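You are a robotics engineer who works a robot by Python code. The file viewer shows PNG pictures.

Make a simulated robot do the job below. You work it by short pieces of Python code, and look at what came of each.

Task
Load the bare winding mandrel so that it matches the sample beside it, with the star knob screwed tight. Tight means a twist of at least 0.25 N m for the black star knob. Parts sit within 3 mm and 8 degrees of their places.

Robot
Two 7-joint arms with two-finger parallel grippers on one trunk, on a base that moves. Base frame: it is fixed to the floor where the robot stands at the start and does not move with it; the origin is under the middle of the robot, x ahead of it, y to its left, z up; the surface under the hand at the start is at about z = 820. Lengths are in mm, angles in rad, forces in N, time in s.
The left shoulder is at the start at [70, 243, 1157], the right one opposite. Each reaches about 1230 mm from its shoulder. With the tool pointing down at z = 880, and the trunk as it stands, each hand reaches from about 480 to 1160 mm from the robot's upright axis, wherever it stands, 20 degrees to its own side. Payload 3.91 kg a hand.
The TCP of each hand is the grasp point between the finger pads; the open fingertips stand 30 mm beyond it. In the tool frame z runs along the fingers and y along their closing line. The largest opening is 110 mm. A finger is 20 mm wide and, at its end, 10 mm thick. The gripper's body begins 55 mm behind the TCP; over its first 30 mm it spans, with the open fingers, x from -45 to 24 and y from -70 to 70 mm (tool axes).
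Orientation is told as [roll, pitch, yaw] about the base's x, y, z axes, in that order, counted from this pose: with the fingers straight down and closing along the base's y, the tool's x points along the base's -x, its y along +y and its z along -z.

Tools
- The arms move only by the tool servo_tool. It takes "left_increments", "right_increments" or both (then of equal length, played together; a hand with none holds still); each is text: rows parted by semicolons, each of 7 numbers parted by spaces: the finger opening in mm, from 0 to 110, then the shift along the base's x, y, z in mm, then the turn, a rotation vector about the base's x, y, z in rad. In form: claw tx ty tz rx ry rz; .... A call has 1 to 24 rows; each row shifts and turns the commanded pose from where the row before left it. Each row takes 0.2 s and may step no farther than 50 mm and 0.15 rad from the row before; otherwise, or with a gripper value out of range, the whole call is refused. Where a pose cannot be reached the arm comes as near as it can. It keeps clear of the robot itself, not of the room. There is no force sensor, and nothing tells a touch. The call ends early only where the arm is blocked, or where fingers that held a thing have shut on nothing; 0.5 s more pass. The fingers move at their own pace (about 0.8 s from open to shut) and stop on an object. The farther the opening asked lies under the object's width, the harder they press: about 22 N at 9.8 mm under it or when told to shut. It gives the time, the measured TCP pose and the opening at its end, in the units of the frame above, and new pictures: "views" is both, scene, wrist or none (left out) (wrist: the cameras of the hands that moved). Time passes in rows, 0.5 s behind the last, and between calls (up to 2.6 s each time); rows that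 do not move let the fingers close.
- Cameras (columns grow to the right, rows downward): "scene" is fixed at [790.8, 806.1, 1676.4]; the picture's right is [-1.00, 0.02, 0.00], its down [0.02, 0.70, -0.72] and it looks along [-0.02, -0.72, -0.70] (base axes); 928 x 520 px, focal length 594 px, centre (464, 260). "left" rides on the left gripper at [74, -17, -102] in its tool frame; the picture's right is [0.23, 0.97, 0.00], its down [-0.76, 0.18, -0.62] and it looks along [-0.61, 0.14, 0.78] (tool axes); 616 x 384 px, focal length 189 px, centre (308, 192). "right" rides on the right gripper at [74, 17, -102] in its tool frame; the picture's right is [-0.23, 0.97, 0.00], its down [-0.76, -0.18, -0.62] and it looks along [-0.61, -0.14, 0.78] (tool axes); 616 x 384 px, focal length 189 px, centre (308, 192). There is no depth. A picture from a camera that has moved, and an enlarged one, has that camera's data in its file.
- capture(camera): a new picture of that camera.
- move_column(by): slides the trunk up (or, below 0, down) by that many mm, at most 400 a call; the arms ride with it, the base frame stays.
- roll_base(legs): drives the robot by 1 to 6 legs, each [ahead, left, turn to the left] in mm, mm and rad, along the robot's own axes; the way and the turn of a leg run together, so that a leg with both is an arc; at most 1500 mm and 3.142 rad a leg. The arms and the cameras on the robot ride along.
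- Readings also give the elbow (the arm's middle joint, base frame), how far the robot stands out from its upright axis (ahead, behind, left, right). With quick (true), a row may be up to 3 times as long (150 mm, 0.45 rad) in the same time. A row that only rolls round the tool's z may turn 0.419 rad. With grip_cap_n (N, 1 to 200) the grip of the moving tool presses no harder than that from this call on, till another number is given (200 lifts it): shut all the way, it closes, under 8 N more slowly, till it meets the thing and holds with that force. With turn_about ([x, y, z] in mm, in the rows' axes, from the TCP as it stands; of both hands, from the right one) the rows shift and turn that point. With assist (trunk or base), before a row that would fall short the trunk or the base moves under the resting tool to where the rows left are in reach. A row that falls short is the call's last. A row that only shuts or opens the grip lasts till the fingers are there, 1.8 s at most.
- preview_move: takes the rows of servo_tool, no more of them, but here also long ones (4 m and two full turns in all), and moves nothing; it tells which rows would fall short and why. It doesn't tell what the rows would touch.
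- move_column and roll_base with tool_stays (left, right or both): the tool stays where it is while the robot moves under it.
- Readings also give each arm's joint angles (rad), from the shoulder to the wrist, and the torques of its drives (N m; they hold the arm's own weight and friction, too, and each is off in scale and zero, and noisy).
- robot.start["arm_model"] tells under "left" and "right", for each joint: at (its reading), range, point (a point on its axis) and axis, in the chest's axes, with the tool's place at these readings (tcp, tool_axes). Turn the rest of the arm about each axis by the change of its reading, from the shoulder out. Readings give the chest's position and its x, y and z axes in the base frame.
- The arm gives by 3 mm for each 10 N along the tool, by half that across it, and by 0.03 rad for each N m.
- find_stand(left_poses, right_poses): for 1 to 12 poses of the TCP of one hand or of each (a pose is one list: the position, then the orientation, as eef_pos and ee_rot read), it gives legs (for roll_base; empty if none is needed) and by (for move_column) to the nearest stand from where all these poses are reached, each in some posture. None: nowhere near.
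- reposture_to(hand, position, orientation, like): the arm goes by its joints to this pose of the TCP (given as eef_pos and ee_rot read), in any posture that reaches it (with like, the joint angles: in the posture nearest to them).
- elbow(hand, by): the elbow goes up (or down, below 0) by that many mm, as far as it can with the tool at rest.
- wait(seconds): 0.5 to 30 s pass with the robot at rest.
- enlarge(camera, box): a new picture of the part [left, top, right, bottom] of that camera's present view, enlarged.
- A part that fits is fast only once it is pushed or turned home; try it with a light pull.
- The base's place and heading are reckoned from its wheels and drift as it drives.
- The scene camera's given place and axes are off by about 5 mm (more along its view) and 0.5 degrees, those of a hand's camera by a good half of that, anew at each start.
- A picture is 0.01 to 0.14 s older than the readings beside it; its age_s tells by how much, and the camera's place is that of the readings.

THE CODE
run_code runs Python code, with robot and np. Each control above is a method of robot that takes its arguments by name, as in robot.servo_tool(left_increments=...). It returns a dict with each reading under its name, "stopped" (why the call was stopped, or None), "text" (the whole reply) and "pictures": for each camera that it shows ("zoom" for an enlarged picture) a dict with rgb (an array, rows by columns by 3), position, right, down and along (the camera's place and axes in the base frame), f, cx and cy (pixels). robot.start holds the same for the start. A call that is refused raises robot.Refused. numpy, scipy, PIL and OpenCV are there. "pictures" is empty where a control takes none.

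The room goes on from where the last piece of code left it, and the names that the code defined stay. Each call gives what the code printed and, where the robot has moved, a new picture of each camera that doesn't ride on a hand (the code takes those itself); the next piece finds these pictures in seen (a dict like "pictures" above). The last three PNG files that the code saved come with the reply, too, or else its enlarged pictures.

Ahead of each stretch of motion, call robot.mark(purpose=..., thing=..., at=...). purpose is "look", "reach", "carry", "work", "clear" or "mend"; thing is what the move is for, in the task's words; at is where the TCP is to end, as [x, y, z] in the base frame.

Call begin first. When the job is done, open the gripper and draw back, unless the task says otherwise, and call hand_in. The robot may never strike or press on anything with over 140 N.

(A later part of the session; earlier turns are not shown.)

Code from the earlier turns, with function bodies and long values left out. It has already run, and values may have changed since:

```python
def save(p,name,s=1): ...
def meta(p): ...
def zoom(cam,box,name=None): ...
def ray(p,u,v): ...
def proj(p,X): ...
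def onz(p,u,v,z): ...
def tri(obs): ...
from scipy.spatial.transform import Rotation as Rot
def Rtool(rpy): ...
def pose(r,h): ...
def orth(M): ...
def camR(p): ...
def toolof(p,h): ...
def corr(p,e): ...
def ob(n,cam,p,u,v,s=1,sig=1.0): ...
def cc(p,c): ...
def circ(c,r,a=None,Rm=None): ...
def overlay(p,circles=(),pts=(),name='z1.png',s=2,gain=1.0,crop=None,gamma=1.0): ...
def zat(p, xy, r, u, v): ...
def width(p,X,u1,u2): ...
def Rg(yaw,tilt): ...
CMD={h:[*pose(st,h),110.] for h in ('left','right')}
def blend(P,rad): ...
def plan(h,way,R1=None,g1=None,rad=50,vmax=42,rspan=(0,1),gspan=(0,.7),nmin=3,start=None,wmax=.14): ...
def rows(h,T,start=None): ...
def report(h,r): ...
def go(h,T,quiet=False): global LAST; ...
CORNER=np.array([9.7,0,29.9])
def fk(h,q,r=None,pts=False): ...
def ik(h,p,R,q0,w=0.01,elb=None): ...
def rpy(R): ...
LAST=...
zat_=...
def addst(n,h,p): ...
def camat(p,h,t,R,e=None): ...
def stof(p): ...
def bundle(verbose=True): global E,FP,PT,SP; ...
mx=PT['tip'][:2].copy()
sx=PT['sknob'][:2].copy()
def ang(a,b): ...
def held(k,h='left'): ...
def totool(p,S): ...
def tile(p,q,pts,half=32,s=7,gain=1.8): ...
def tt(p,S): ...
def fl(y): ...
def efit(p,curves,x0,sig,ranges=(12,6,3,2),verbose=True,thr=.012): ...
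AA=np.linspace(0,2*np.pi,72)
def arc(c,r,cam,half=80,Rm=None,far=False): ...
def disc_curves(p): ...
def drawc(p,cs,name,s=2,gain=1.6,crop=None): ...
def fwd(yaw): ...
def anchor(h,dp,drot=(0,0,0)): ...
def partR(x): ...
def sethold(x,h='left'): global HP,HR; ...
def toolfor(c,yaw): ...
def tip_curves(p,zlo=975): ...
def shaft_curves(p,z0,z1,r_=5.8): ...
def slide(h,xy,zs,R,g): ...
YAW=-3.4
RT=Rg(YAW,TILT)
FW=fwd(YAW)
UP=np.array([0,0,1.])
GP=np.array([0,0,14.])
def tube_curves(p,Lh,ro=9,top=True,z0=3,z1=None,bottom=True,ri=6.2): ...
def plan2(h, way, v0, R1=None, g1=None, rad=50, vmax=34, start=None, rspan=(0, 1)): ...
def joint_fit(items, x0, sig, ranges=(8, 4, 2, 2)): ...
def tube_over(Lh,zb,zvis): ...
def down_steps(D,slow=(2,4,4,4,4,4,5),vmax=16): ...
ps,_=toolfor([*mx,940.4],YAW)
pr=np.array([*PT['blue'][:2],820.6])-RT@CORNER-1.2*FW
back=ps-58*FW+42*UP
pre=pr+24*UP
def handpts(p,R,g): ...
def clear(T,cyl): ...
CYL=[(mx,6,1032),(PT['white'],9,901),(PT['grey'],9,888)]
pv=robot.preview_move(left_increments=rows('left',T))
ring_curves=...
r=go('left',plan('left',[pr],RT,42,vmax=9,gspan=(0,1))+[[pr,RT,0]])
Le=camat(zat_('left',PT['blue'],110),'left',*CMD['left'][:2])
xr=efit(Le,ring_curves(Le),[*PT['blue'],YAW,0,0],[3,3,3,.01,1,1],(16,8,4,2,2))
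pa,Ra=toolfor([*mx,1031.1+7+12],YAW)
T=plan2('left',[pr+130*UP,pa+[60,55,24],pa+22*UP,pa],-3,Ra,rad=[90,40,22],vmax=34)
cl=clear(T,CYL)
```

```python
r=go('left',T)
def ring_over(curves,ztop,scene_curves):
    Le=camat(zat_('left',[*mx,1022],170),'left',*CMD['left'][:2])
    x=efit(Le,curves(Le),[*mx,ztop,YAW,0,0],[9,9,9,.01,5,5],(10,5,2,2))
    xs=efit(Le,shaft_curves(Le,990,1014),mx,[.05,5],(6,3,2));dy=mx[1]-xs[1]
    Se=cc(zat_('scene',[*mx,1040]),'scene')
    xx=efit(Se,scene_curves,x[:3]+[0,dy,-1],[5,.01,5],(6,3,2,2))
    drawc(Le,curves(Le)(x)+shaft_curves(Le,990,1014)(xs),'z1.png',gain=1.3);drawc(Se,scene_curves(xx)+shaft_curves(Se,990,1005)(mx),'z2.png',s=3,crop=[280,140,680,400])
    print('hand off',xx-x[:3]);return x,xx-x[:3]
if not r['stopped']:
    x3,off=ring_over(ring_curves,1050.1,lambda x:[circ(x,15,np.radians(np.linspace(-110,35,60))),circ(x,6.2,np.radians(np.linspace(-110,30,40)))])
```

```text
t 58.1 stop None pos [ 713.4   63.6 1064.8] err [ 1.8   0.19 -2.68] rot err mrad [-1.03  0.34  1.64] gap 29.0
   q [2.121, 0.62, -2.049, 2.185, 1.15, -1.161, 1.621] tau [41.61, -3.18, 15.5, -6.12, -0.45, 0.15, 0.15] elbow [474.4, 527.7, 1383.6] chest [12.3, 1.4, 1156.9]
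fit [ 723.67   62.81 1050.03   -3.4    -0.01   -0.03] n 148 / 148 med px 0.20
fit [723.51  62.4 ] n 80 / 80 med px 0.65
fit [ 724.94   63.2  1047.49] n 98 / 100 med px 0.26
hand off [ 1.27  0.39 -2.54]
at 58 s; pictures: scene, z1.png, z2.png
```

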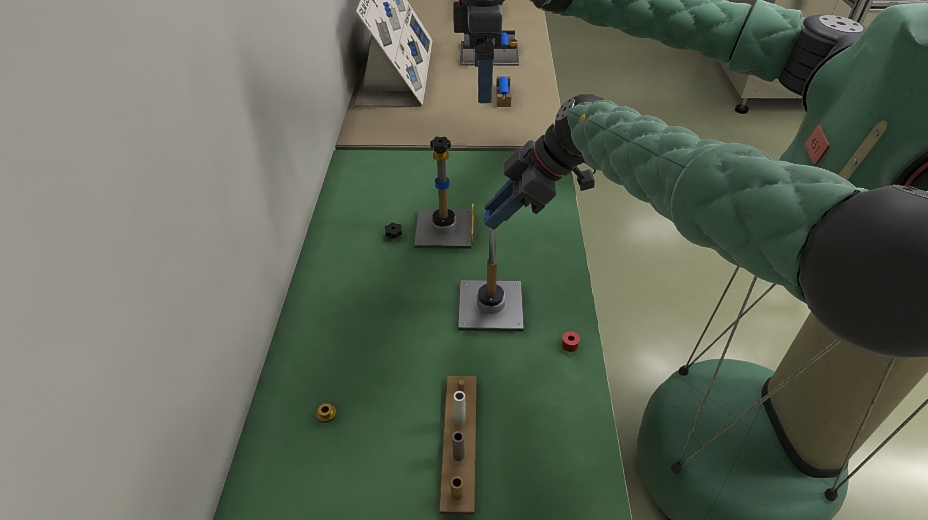

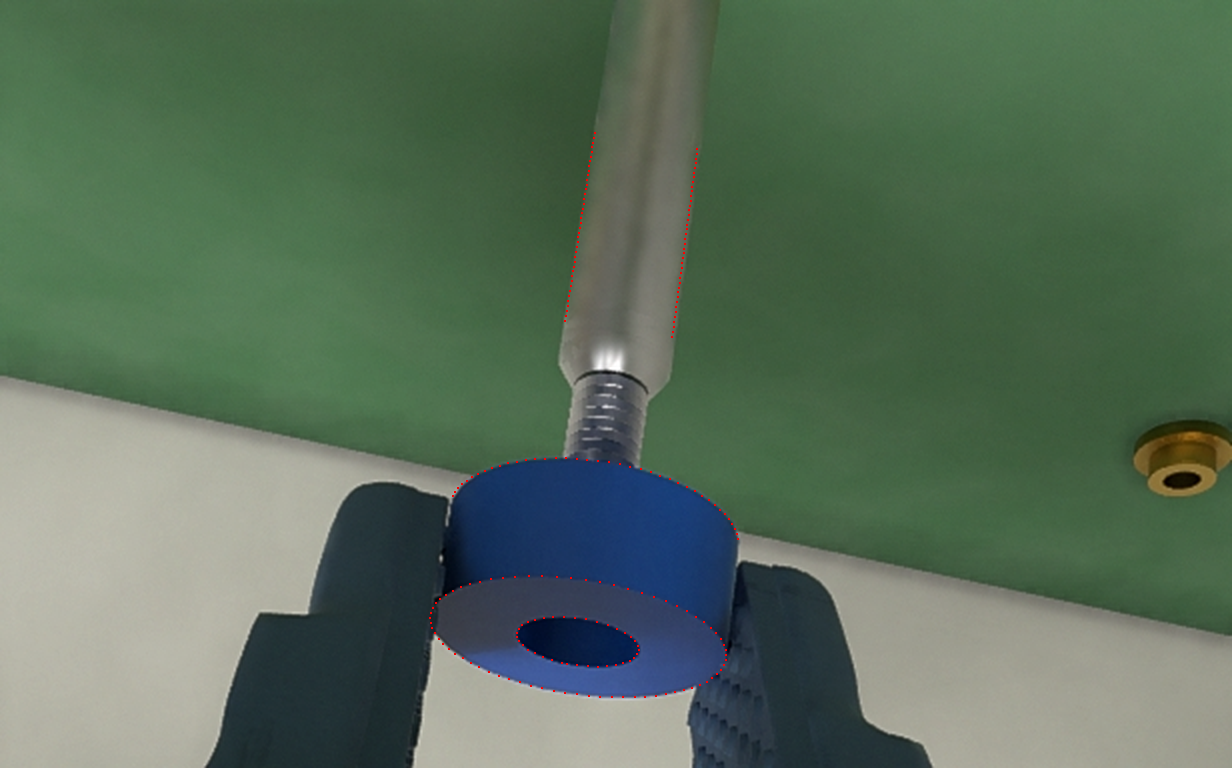

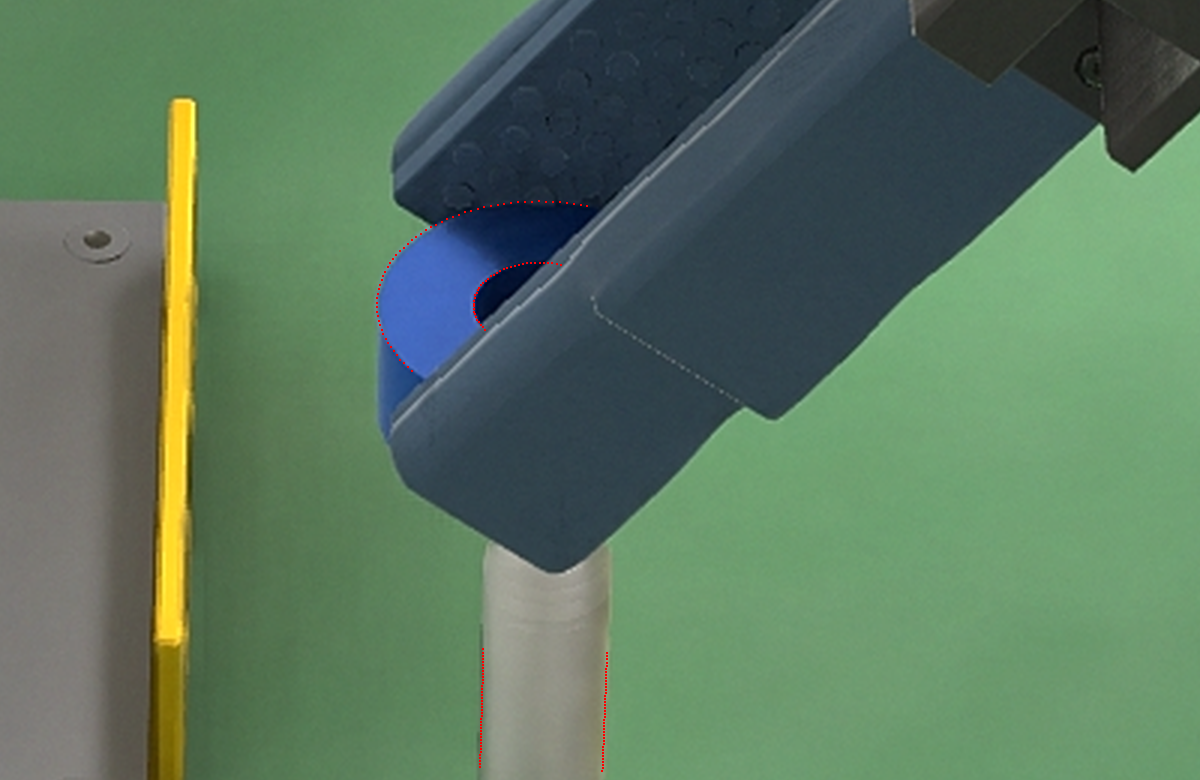

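```python
anchor('left',[1.35,.35,-1.9])
ps,_=toolfor([*mx,952.4],YAW);z0=CMD['left'][0][2];stp=down_steps(z0-ps[2],(1,3,4,4,4,4,5),14);print(len(stp))
r=go('left',slide('left',ps[:2],z0-np.cumsum(stp),Ra,0))
Se=cc(zat_('scene',[*mx,940]),'scene')
drawc(Se,ring_curves(Se)([*mx,952.4,0,0,0]),'z2.png',s=2,crop=[230,60,700,460])
Le=camat(zat_('left',[*mx,940],170),'left',*CMD['left'][:2]);drawc(Le,ring_curves(Le)([*mx,952.4,0,0,0]),'z1.png',gain=1.3)
```

```text
15
t 61.7 stop None pos [710.1  63.3 971.8] err [-1.5  -0.11  2.02] rot err mrad [-1.03  0.34  1.64] gap 28.6
   q [1.998, 0.595, -2.11, 2.194, 0.967, -1.145, 1.731] tau [43.47, -1.42, 15.85, -3.77, -0.46, 0.02, 0.15] elbow [500.1, 519.6, 1331.7] chest [12.1, 0.0, 1156.6]
at 62 s; pictures: scene, z2.png, z1.png
```

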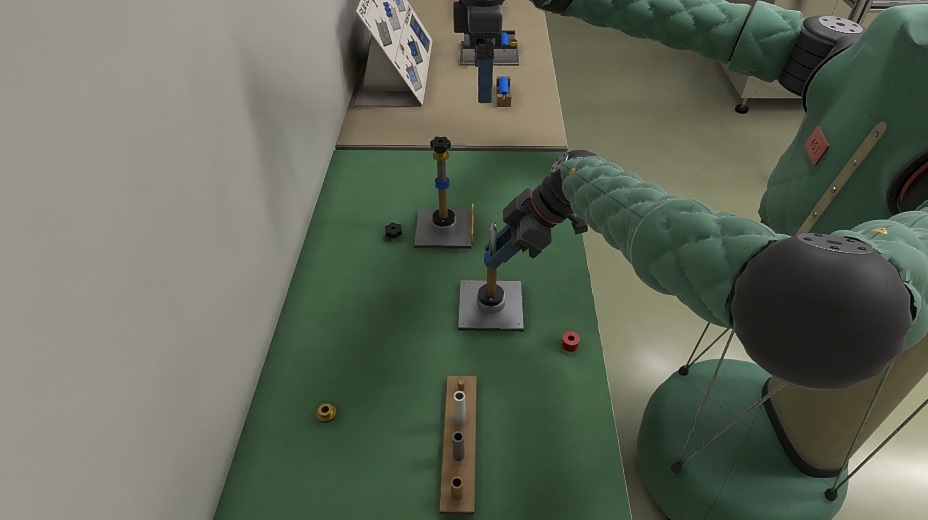

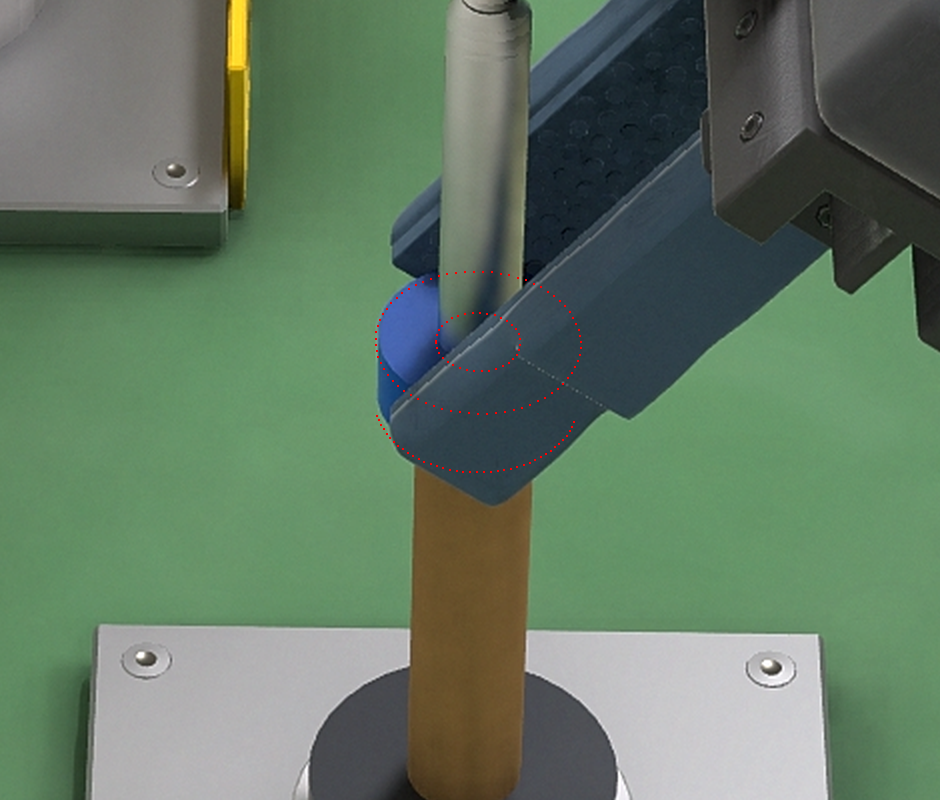

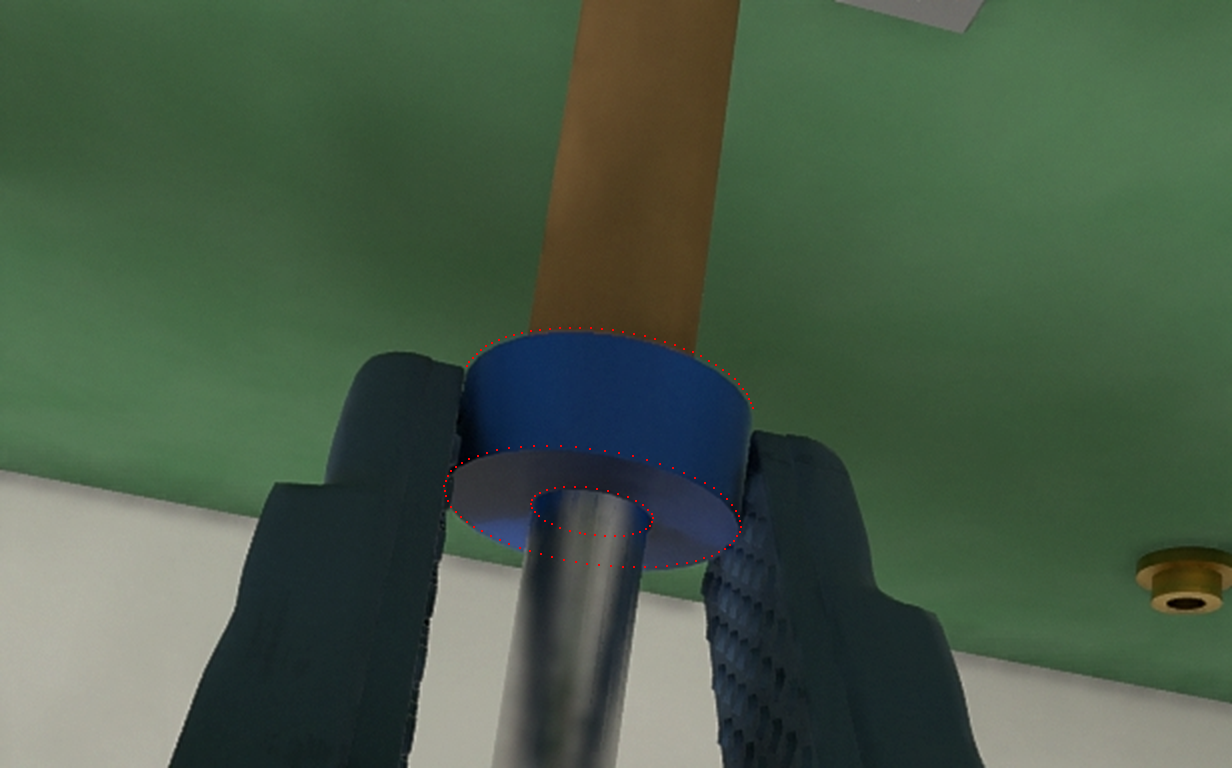

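```python
anchor('left',[-.6,0,0]);ps=CMD['left'][0]
pg=np.array([*PT['grey'][:2],868])-RT@GP
back=ps-52*FW+22*UP;pre=pg-30*FW+12*UP
T=plan('left',[back,pre-42*FW+22*UP,pre],RT,44,rad=[26,70],start=[ps,Ra,44],vmax=40)
cl=clear(T,CYL+[(PT['short'],9,869),(mx,15,953)]);print(*cl,sep='\n')
pv=robot.preview_move(left_increments=rows('left',T+[[pg,RT,44]]));print(pv['text'])
if 'short' not in pv['text'] and min(map(min,cl))>5:
    robot.mark(purpose='clear',thing='blue ring',at=back.tolist())
    r=go('left',[[ps,Ra,44]],True)
    robot.mark(purpose='reach',thing='grey tube',at=pg.tolist())
    r=go('left',T)
    Le=camat(zat_('left',PT['grey']-[0,0,28],200),'left',*CMD['left'][:2])
    f=tube_curves(Le,57,8.75)
    xg=efit(Le,f,[*PT['grey'],0,0,0],[3,3,3,1,.5,.5],(6,4,2,2));print(xg[:3]-PT['grey'])
    drawc(Le,f(xg),'z1.png',gain=1.3)
```

```text
[16, 20, 30, 34, 62, 91, 120, 153, 188, 222, 245, 244, 244]
[220, 227, 219, 183, 146, 112, 81, 61, 56, 45, 38, 25, 22]
[280, 287, 277, 239, 201, 163, 127, 93, 64, 47, 35, 20, 16]
[342, 348, 337, 299, 260, 222, 183, 146, 109, 75, 44, 26, 22]
[7, 16, 26, 26, 53, 88, 123, 150, 182, 214, 236, 235, 235]
every row is in reach
t 66.2 stop None pos [753.2 371.3 892.2] err [ 0.02 -0.31  1.17] rot err mrad [ 1.22  7.16 -1.05] gap 43.9
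   q [1.859, 1.166, -2.138, 2.101, 0.873, -0.89, 1.171] tau [33.01, -6.71, 17.19, -0.54, -0.38, 0.27, 0.19] elbow [306.6, 729.7, 1207.9] chest [11.5, 2.3, 1156.6]
fit [791.94 370.04 886.    -0.    -0.07  -0.47] n 228 / 228 med px 0.14
[ 0.21  0.72 -1.36]
at 66 s; pictures: scene, z1.png
```

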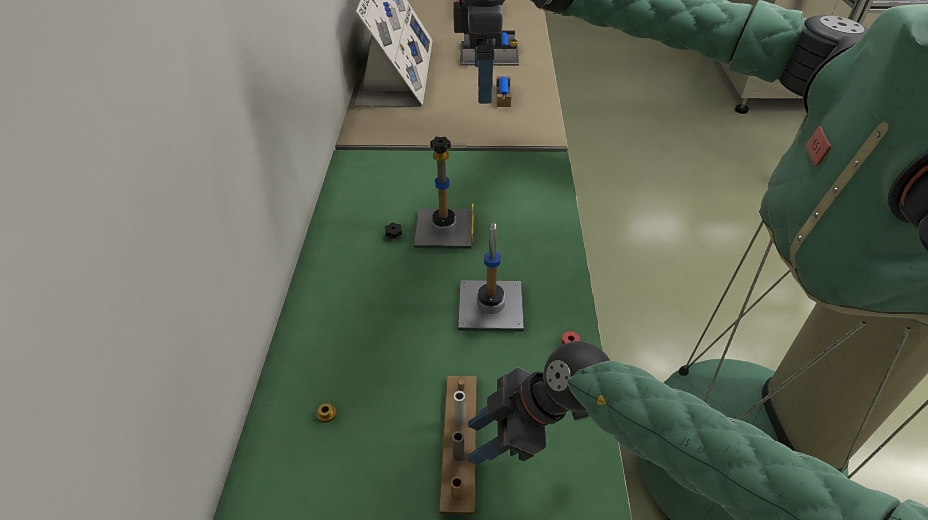

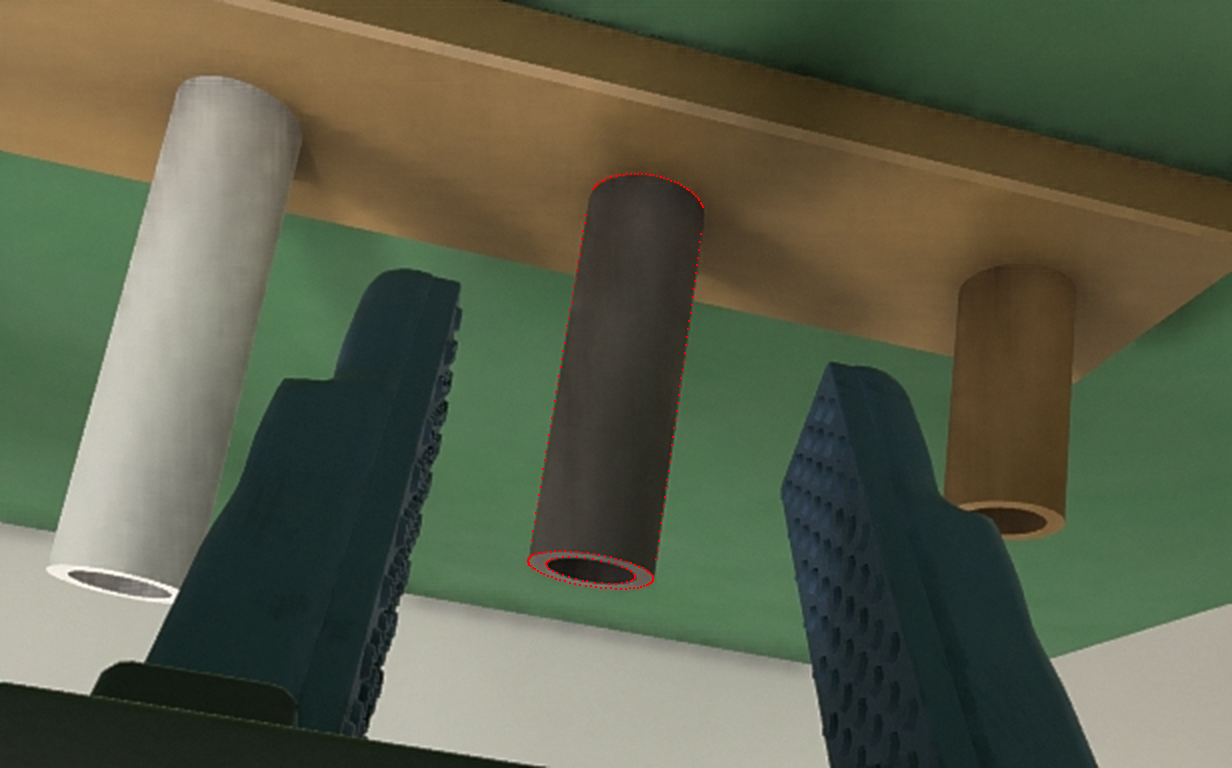

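```python
anchor('left',[-.1,-.6,1.1])
r=go('left',plan('left',[pg],RT,34,vmax=12,gspan=(0,1))+[[pg,RT,0]])
Le=camat(zat_('left',PT['grey']-[0,0,28],230),'left',*CMD['left'][:2])
f=lambda x:tube_curves(Le,57,8.75,top=False,z1=18)(x)+[arc(np.array(x[:3]),8.75,Le['position'],55,partR(x)),arc(np.array(x[:3]),8.75,Le['position'],55,partR(x),True)]
xg=efit(Le,f,[*PT['grey'],YAW,0,0],[1,3,1,.01,.5,.3],(6,4,2,2));print(xg[:3]-PT['grey'])
drawc(Le,f(xg),'z1.png',gain=1.3)
```

```text
t 68.1 stop None pos [781.6 368.8 878.8] err [-1.53 -1.03 -0.23] rot err mrad [-2.84  5.4  -2.11] gap 16.9
   q [1.822, 1.121, -2.122, 2.03, 0.878, -0.857, 1.166] tau [36.43, -4.99, 17.56, -0.54, -0.24, 0.33, 0.14] elbow [330.0, 717.6, 1203.0] chest [11.8, 2.1, 1156.6]
fit [789.63 369.05 887.98  -3.4    0.15  -2.22] n 194 / 200 med px 0.24
[-2.1  -0.27  0.63]
at 68 s; pictures: scene, z1.png
```

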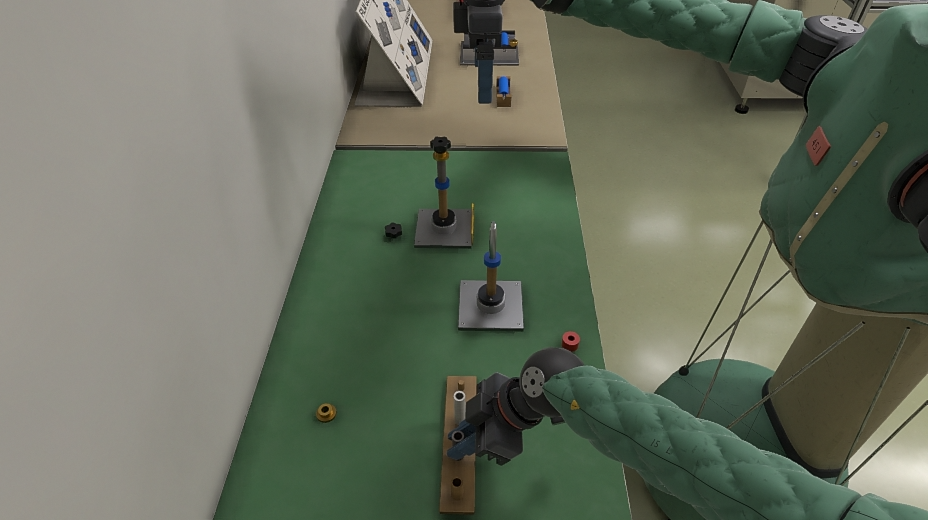

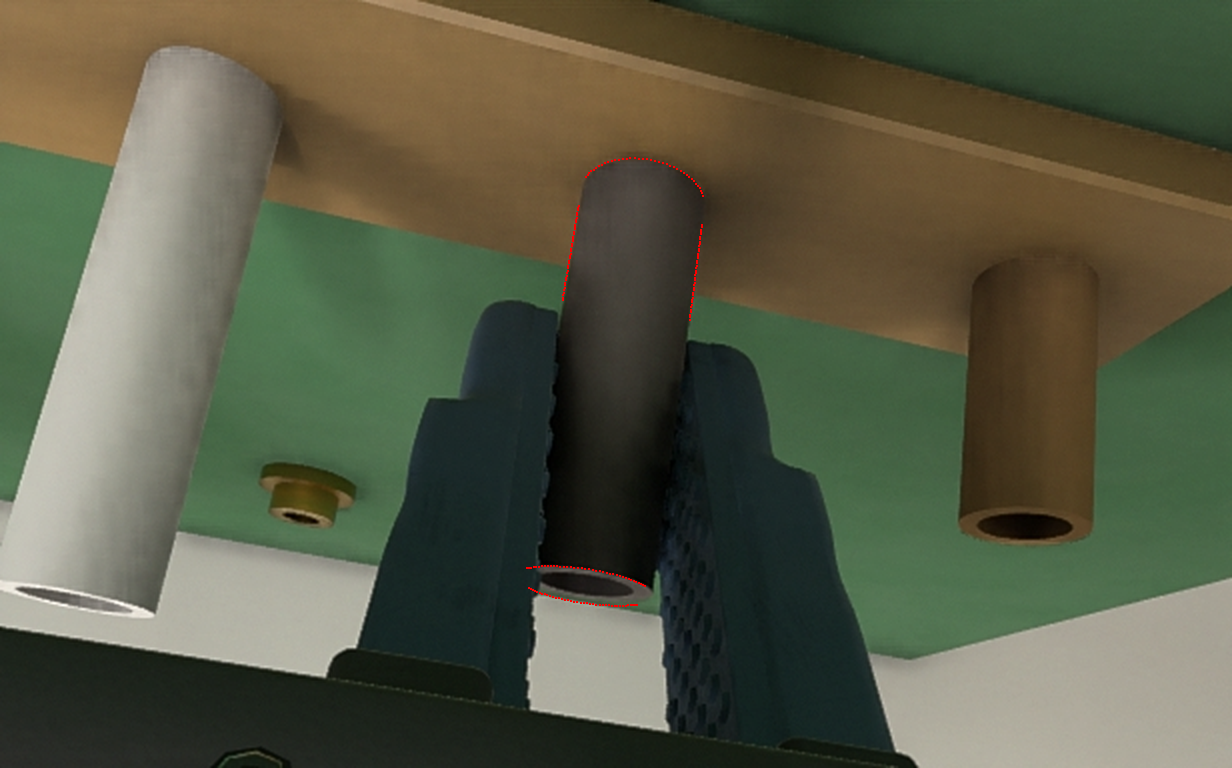

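```python
Se=cc(zat_('scene',PT['grey']-[0,0,20]),'scene')
xt=efit(Se,lambda x:[circ(x,8.75,AA),circ(x,6.2,AA)],PT['grey'],[5,5,.01],(6,3,2));print(xt-PT['grey'])
lean=np.degrees((xt-PT['grey'])[0]/57);print(lean)
sethold(np.array([xt[0],PT['grey'][1],PT['grey'][2],YAW,0,lean]))
pa,Ra=toolfor([*mx,1031.1+7+57],YAW)
robot.mark(purpose='carry',thing='grey tube',at=toolfor([*mx,1009.3],YAW)[0].tolist())
T=slide('left',pg[:2],pg[2]+np.array([3,11,24,42,66]),RT,0)
T+=plan2('left',[[pg[0],pg[1],pa[2]-60],pa+[10,60,22],pa+22*UP,pa],24,Ra,rad=[90,30,22],start=T[-1]);print(len(T))
print([np.round(q[0]+q[1]@HP-[0,0,57]).astype(int).tolist() for q in T])
r=go('left',T)
if not r['stopped']: xg=tube_over(57,1038.1,20)
```

```text
fit [792.13 368.79 887.35] n 144 / 144 med px 0.31
[ 0.4  -0.52  0.  ]
0.3994092785897085
20
[[792, 369, 833], [792, 369, 841], [792, 369, 854], [792, 369, 872], [792, 369, 896], [792, 369, 926], [791, 364, 957], [786, 342, 979], [779, 315, 995], [772, 286, 1006], [765, 256, 1016], [758, 226, 1026], [751, 197, 1035], [744, 167, 1045], [737, 137, 1055], [731, 106, 1060], [726, 80, 1060], [724, 64, 1053], [724, 63, 1042], [724, 63, 1038]]
t 73.1 stop None pos [ 714.4   65.5 1085.3] err [-0.18  2.2  -1.42] rot err mrad [-3.36  3.38  0.86] gap 16.9
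   q [2.051, 0.66, -1.927, 2.176, 1.157, -1.244, 1.562] tau [41.22, -2.96, 16.3, -5.66, -0.54, 0.2, 0.24] elbow [473.0, 545.5, 1352.9] chest [12.1, 0.2, 1156.9]
fit [723.52  61.7    0.36] n 61 / 80 med px 0.44
fit [ 724.64   64.08 1094.17   -3.4    -0.27   -0.39] [(119, 0.39), (228, 0.24)]
bottom off [ 1.51  1.03 -0.93] top off [ 1.12  1.29 -0.93]
at 73 s; pictures: scene, z1.png, z2.png
```

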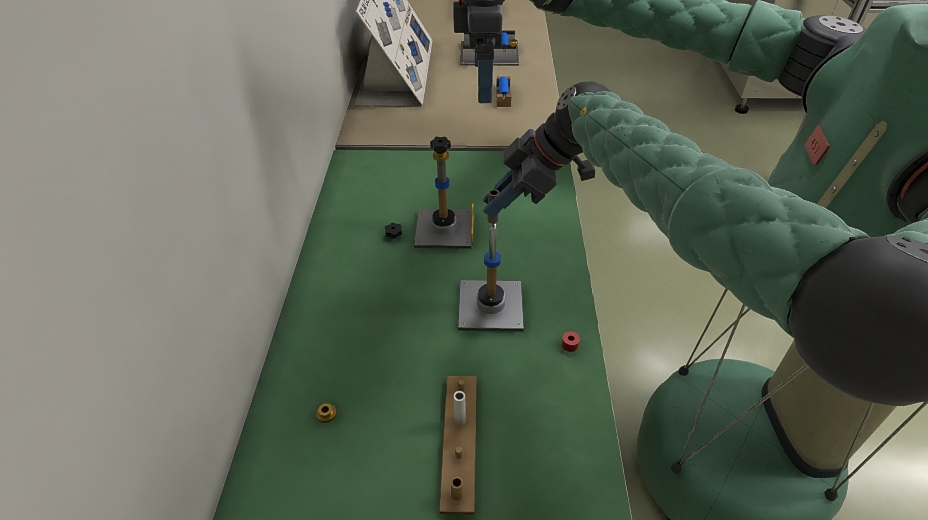

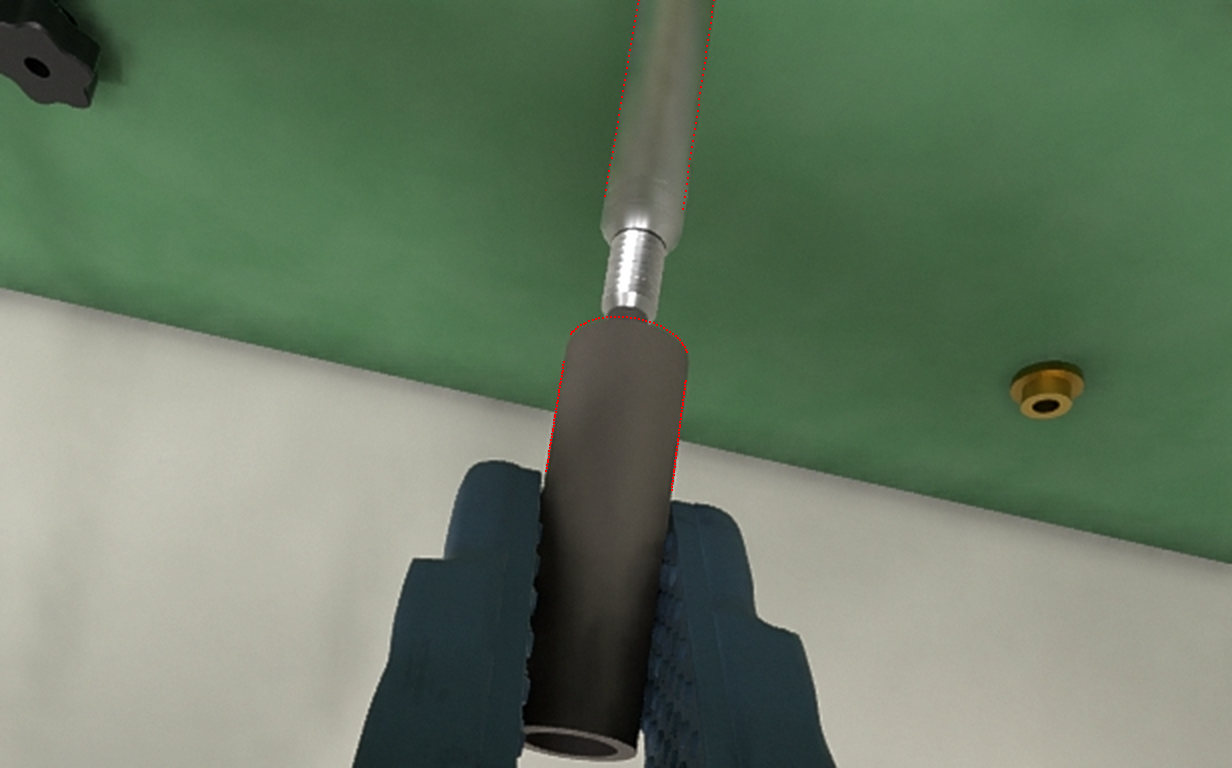

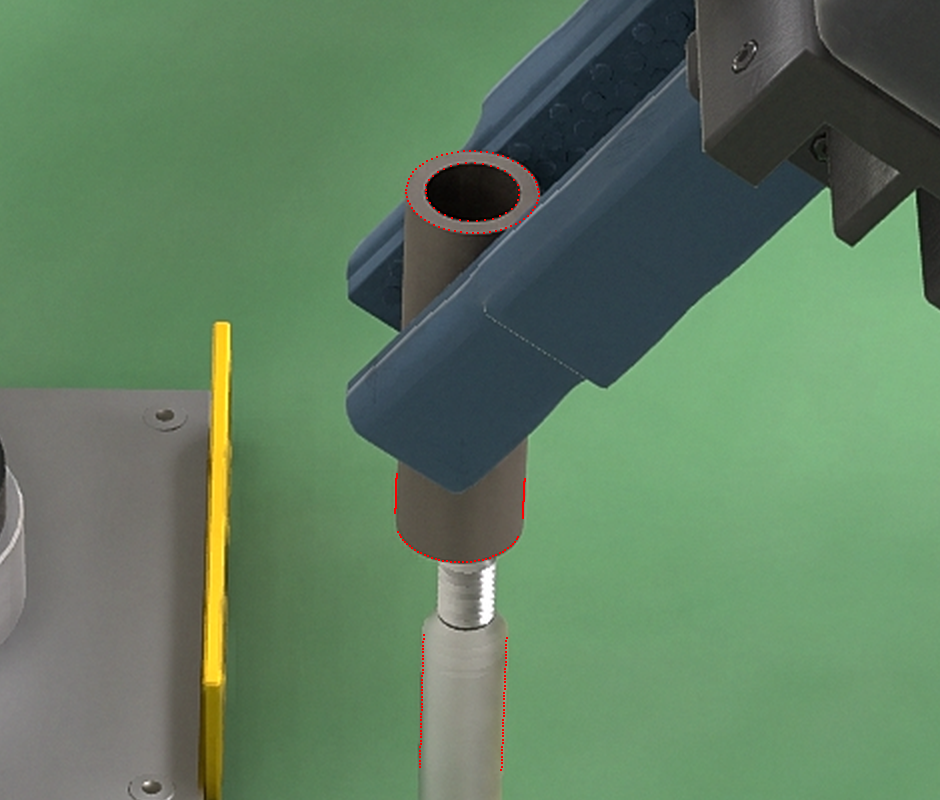

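```python
anchor('left',[.5,1.1,-.7])
sethold(xg+[-.1,-.1,.4,0,0,0])
ps,Ra=toolfor([*mx,1009.4],YAW);z0=CMD['left'][0][2];stp=down_steps(z0-ps[2],(1,3,4,4,4,4,5),13);print(len(stp))
r=go('left',slide('left',ps[:2],z0-np.cumsum(stp),Ra,0))
Se=cc(zat_('scene',[*mx,980]),'scene');f2=tube_curves(Se,57,8.75,z0=1,z1=10)
drawc(Se,f2([*mx,1009.4,0,0,0])+[circ([*mx,952.3],15)],'z2.png',s=2,crop=[230,60,700,460])
Sb=cc(zat_('scene',PT['brass']),'scene')
def brass_curves(p):
    def f(x):
        c=np.array(x[:3]);Rm_=partR(x);e=Rm_[:,2];cam=p['position'];fl=x[6] if len(x)>6 else FLH;rb=x[7] if len(x)>7 else RB
        return [circ(c,rb,AA,Rm_),circ(c,6.2,AA[::2],Rm_),arc(c-e*(14-fl),16,cam,100,Rm_),arc(c-e*14,16,cam,75,Rm_)]
    return f
xbr=efit(Sb,brass_curves(Sb),[*PT['brass'],0,0,0,4,11],[3,3,.01,.01,.01,.01,2,1],(4,2,2));FLH,RB=xbr[6:]
drawc(Sb,brass_curves(Sb)(xbr),'z1.png',s=5,crop=[380,190,550,350])
```

```text
14
t 76.2 stop None pos [ 714.5   62.9 1000.1] err [ 0.49 -0.35 -0.82] rot err mrad [1.96 4.93 4.28] gap 16.9
   q [1.953, 0.635, -1.997, 2.19, 1.009, -1.22, 1.649] tau [40.97, -3.4, 15.81, -1.84, 0.22, 0.51, 0.11] elbow [499.0, 535.3, 1314.7] chest [12.6, 0.4, 1157.4]
fit [1005.2   284.02  834.09    0.     -0.     -0.      5.08   10.99] n 186 / 188 med px 0.13
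at 76 s; pictures: scene, z2.png, z1.png
```

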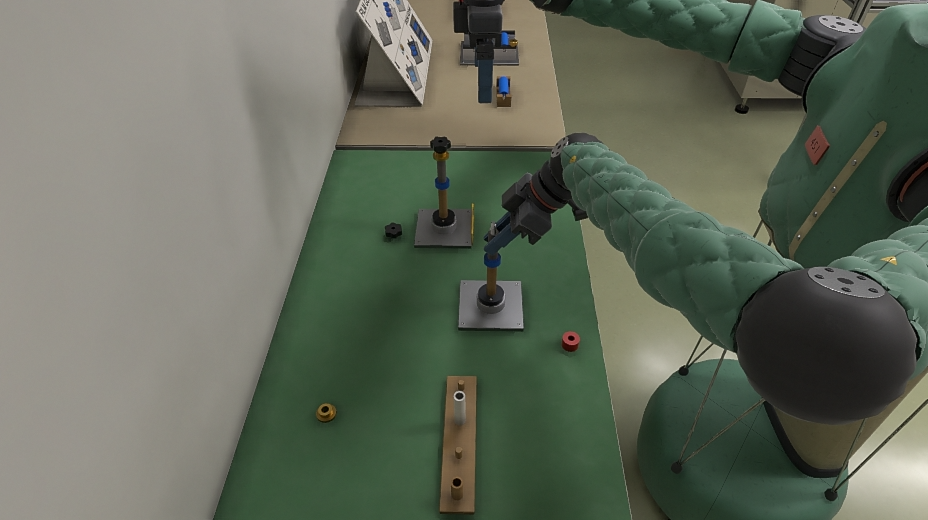

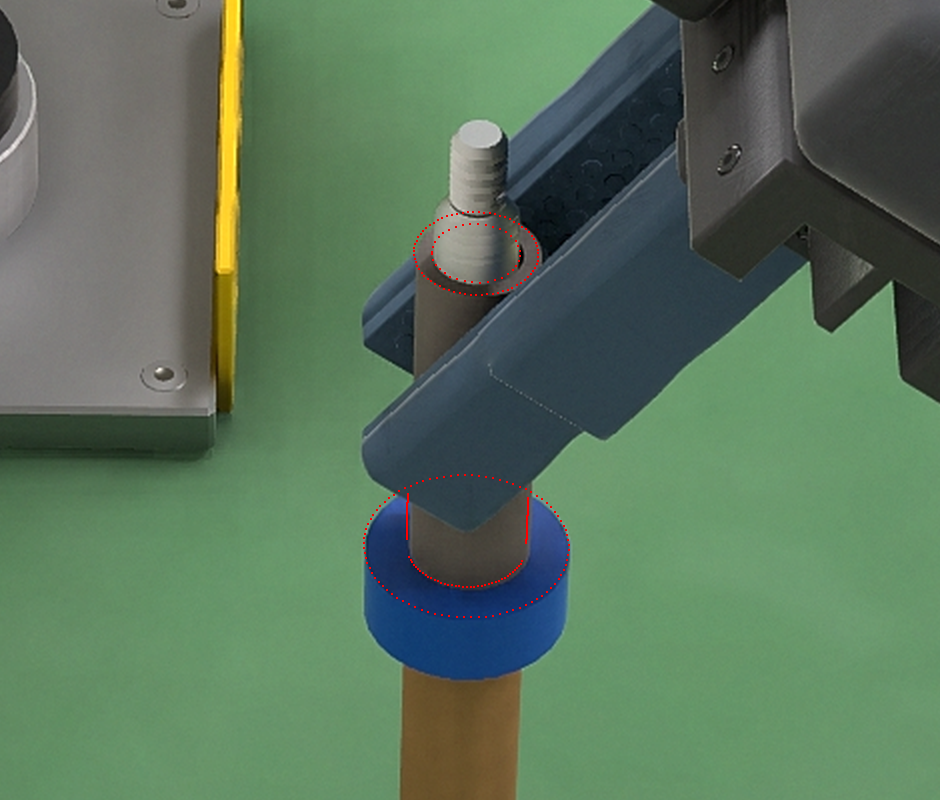

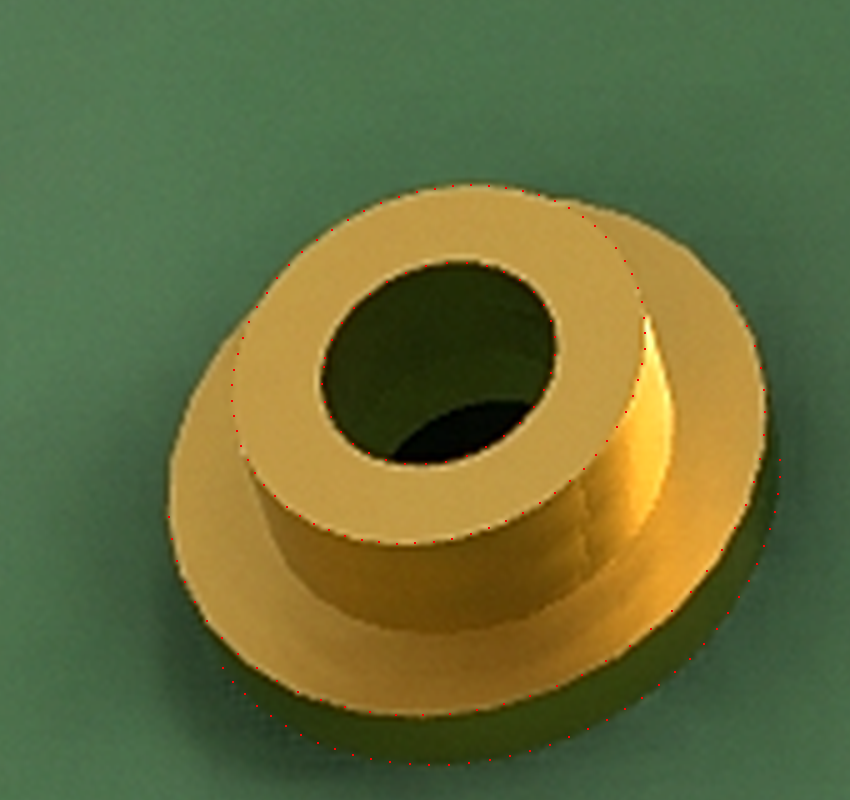

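```python
def segclear(a,b,c,r_,zt):
    P=a+np.outer(np.linspace(0,1,200),b-a);d=np.hypot(np.maximum(np.linalg.norm(P[:,:2]-c[:2],axis=1)-r_,0),np.maximum(P[:,2]-zt,0));k=d.argmin()
    return round(float(d[k])),round(float(np.linalg.norm(P[k]-a)))
qL=np.array(LAST['left_joint angles']);P_,R_,J_=fk('left',qL,pts=True);print(P_-CMD['left'][0],J_[3]-LAST['left_elbow'])
pk=np.array([*PT['knob'][:2],860.])
for h,qq,yw in (('left',np.array([1.7,.3,-2,1,1.5,-1.4,0.]),-90),('right',np.array(LAST['right_joint angles']),90)):
  for bx in (0,60,120):
    for ez in (1150,1220,1290):
        q,e=ik(h,pk-[bx+8,0,0],Rg(yw,0),qq,1e-4,ez);P_,R_,J=fk(h,q,pts=True);J=J+[bx+8,0,0]
        print(h,bx,q,round(e,3),'elbow',J[3].round(),'sample',segclear(J[5],J[4],sx,20,1045),'mandrel',segclear(J[5],J[4],mx,6,1031))
print(robot.find_stand(left_poses=[[*pk,*rpy(Rg(-90,0))],[*mx,1065,0,0,0]])['text'])
Sf=cc(zoom('scene',[470,110,800,300]),'scene');P_,R_,J_=fk('left',qL,pts=True);J_=J_+(CMD['left'][0]-P_)
ax=(J_[4]-J_[5])/np.linalg.norm(J_[4]-J_[5]);Rf=Rot.align_vectors([ax],[[0,0,1]])[0].as_matrix()
cs=[circ(J_[5]+ax*d,45,AA,Rf) for d in (0,50,100,200)]
drawc(Sf,cs,'z1.png',s=1.4,gain=1.1)
Rf_=camat(robot.capture(camera='right')['pictures']['right'],'right',*SP['R0']);drawc(Rf_,[],'z2.png',gain=1.1)
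```

```text
[-8.81 -2.21  6.1 ] [ 2.87 -1.28 -1.33]
left 0 [ 1.57  0.07 -1.81  1.08  1.69 -1.36 -0.57] 0.0 elbow [ 623.  243. 1150.] sample (80, 44) mandrel (89, 271)
left 0 [ 1.72  0.01 -2.09  1.08  1.97 -1.19 -0.62] 0.0 elbow [ 619.  215. 1220.] sample (80, 44) mandrel (125, 254)
left 0 [ 1.88 -0.12 -2.44  1.08  2.38 -1.02 -0.75] 0.0 elbow [ 600.  154. 1290.] sample (78, 48) mandrel (164, 229)
left 60 [ 1.57  0.14 -1.78  1.29  1.63 -1.36 -0.43] 0.0 elbow [ 682.  281. 1150.] sample (85, 29) mandrel (112, 263)
left 60 [ 1.72  0.09 -2.02  1.29  1.84 -1.2  -0.46] 0.0 elbow [ 679.  257. 1220.] sample (85, 29) mandrel (139, 247)
left 60 [ 1.86 -0.   -2.27  1.29  2.12 -1.03 -0.54] 0.0 elbow [ 666.  211. 1290.] sample (84, 32) mandrel (168, 227)
left 120 [ 1.57  0.19 -1.77  1.47  1.59 -1.37 -0.3 ] 0.0 elbow [ 739.  308. 1150.] sample (88, 17) mandrel (138, 249)
left 120 [ 1.71  0.15 -1.97  1.47  1.76 -1.21 -0.32] 0.0 elbow [ 738.  286. 1220.] sample (88, 17) mandrel (158, 235)
left 120 [ 1.86  0.07 -2.18  1.47  1.97 -1.04 -0.37] 0.0 elbow [ 727.  247. 1290.] sample (88, 19) mandrel (180, 218)
right 0 [ 2.03  0.32 -2.57  1.74 -1.77  0.62 -3.  ] 1.577 elbow [ 560. -398. 1360.] sample (22, 24) mandrel (192, 0)
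right 0 [ 2.03  0.32 -2.57  1.74 -1.77  0.62 -3.  ] 1.577 elbow [ 560. -398. 1360.] sample (22, 24) mandrel (192, 0)
right 0 [ 2.03  0.32 -2.57  1.74 -1.77  0.62 -3.  ] 1.577 elbow [ 560. -398. 1361.] sample (23, 24) mandrel (192, 0)
right 60 [ 2.07  0.35 -2.57  1.84 -1.75  0.65 -3.  ] 1.367 elbow [ 609. -411. 1374.] sample (4, 44) mandrel (199, 0)
right 60 [ 2.07  0.35 -2.57  1.84 -1.75  0.65 -3.  ] 1.367 elbow [ 609. -411. 1374.] sample (4, 44) mandrel (199, 0)
right 60 [ 2.07  0.35 -2.57  1.85 -1.75  0.65 -3.  ] 1.367 elbow [ 609. -411. 1375.] sample (4, 43) mandrel (198, 0)
right 120 [ 2.1   0.38 -2.57  1.95 -1.74  0.67 -3.  ] 1.159 elbow [ 659. -424. 1386.] sample (0, 27) mandrel (207, 0)
right 120 [ 2.1   0.38 -2.57  1.95 -1.73  0.67 -3.  ] 1.159 elbow [ 659. -424. 1386.] sample (0, 27) mandrel (207, 0)
right 120 [ 2.1   0.37 -2.57  1.95 -1.73  0.67 -3.  ] 1.159 elbow [ 658. -424. 1387.] sample (0, 29) mandrel (207, 0)
legs: [[75.0, -75.0, 0.0]]
by: 0.0
at 76 s; pictures: scene, z1.png, z2.png
```

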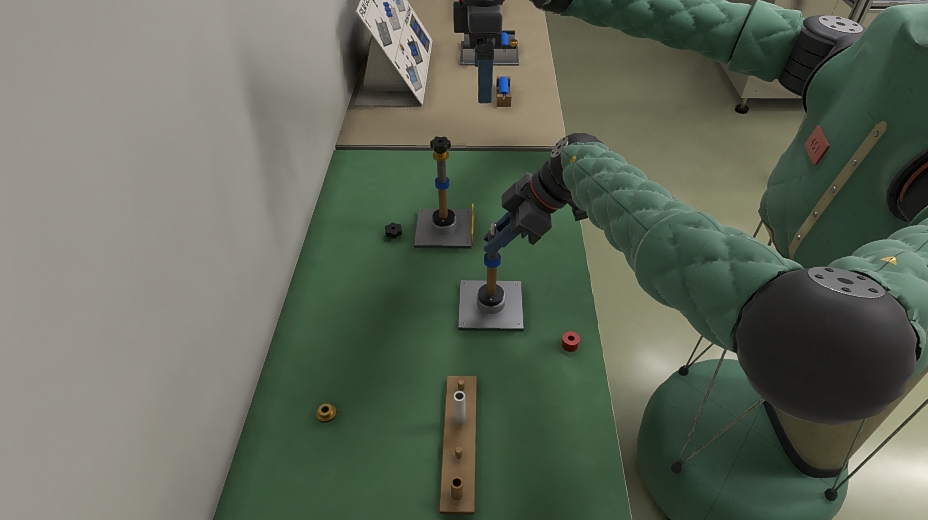

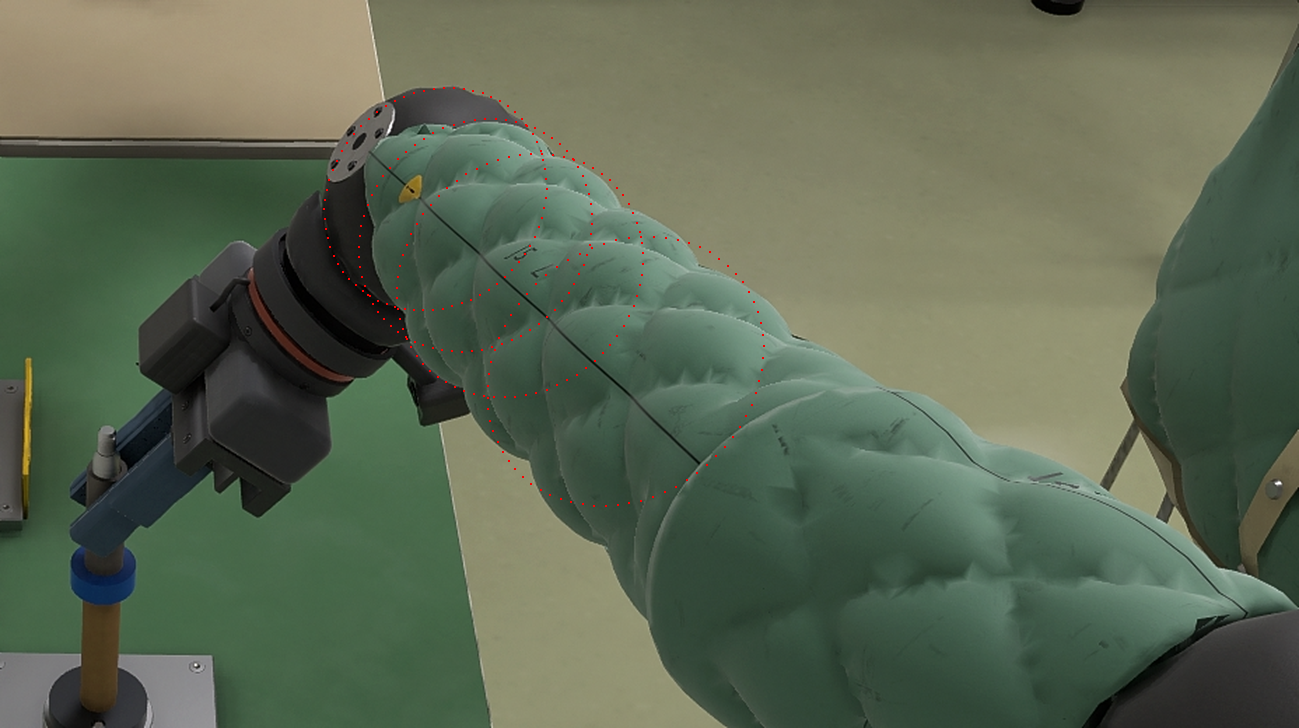

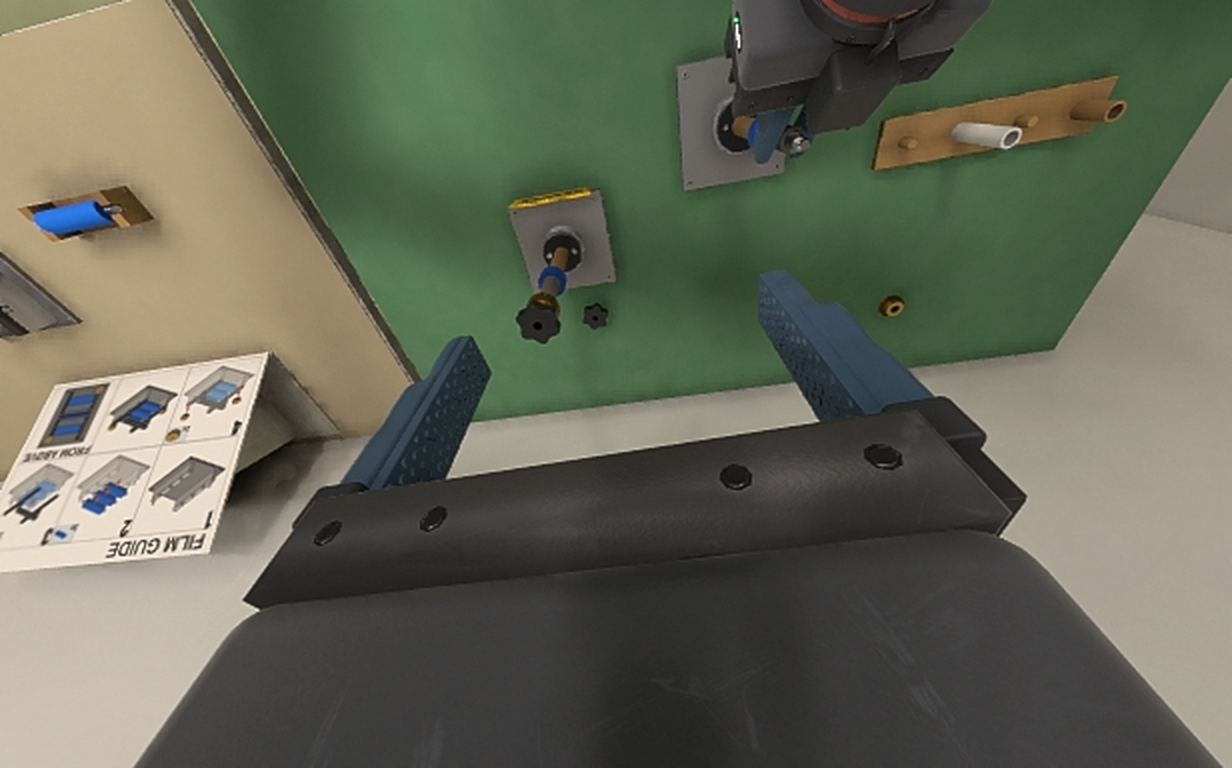

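```python
RV=Rg(YAW,0);PT['brass'][:2]=xbr[:2]
pbr=np.array([*PT['brass'][:2],820.1+5+0.5+30]);pre=pbr+26*UP
ps=CMD['left'][0];back=ps-42*FW+45*UP
T=plan('left',[back,[700,170,1075],[pbr[0]-15,pbr[1]-5,1000],pre],RV,46,rad=[30,60,90],start=[ps,Ra,36],vmax=42,rspan=(.15,.9),gspan=(.1,.6));print(len(T))
cl=clear(T,CYL[:2]+[(mx,9,1010)]);print(*cl,sep='\n')
TR=plan('right',[[660,-250,1225]],nmin=12,vmax=42);TR=TR+[TR[-1]]*(len(T)-len(TR))
def go2(TL,TR):
    global LAST
    r=robot.servo_tool(left_increments=rows('left',TL),right_increments=rows('right',TR))
    for h,T_ in (('left',TL),('right',TR)): CMD[h]=[np.array(T_[-1][0]),np.array(T_[-1][1]),T_[-1][2]];report(h,r)
    LAST=r;return r
pv=robot.preview_move(left_increments=rows('left',T),right_increments=rows('right',TR));print(pv['text'])
pv2=robot.preview_move(left_increments=rows('left',T[2::3]+[[pbr,RV,46],[pbr+[0,0,200],RV,46],[np.array([*mx,1095]),RV,46]]));print(pv2['text'])
if 'short' not in pv['text'] and min(map(min,cl))>5:
    robot.mark(purpose='clear',thing='grey tube',at=back.tolist())
    r=go('left',[[ps,Ra,36]],True)
    robot.mark(purpose='reach',thing='brass flange',at=pbr.tolist())
    r=go2(T,TR)
    Le=camat(zat_('left',PT['brass'],102),'left',*CMD['left'][:2])
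    x=efit(Le,brass_curves(Le),[*PT['brass'],0,0,0],[3,3,3,.01,.5,.5],(16,8,4,2,2));print(x[:3]-PT['brass'])
    drawc(Le,brass_curves(Le)(x),'z1.png',gain=1.3)
```

```text
18
[12, 12, 16, 14, 38, 68, 92, 99, 117, 146, 166, 192, 219, 240, 248, 251, 253, 254]
[232, 239, 248, 234, 209, 183, 157, 138, 127, 127, 138, 157, 177, 177, 160, 142, 132, 129]
[9, 9, 16, 27, 46, 70, 92, 112, 127, 152, 173, 197, 222, 240, 246, 248, 250, 251]
every row is in reach
every row is in reach
t 81.6 stop None pos [1004.6  282.9  881.5] err [-0.6  -1.12 -0.1 ] rot err mrad [-4.63  6.29 -2.64] gap 45.7
   q [1.693, 0.531, -1.984, 1.093, 1.834, -1.306, 0.443] tau [58.15, 0.82, 15.22, -5.3, 0.19, 0.07, 0.1] elbow [556.2, 483.0, 1202.0] chest [12.7, -1.4, 1158.0]
t 81.6 stop None pos [ 659.7 -252.3 1226.7] err [-0.3 -2.3  1.7] rot err mrad [ 2. -0.  0.] gap 109.9
   q [1.913, 0.948, -1.456, 1.983, -1.23, 1.84, -2.049] tau [37.65, -11.16, 12.59, -1.03, 0.53, -0.19, -0.49] elbow [391.4, -658.5, 1276.4] chest [12.7, -1.4, 1158.0]
fit [1006.09  285.47  833.87   -0.      0.13   -0.5 ] n 163 / 188 med px 0.24
[ 0.89  1.45 -0.21]
at 82 s; pictures: scene, z1.png
```

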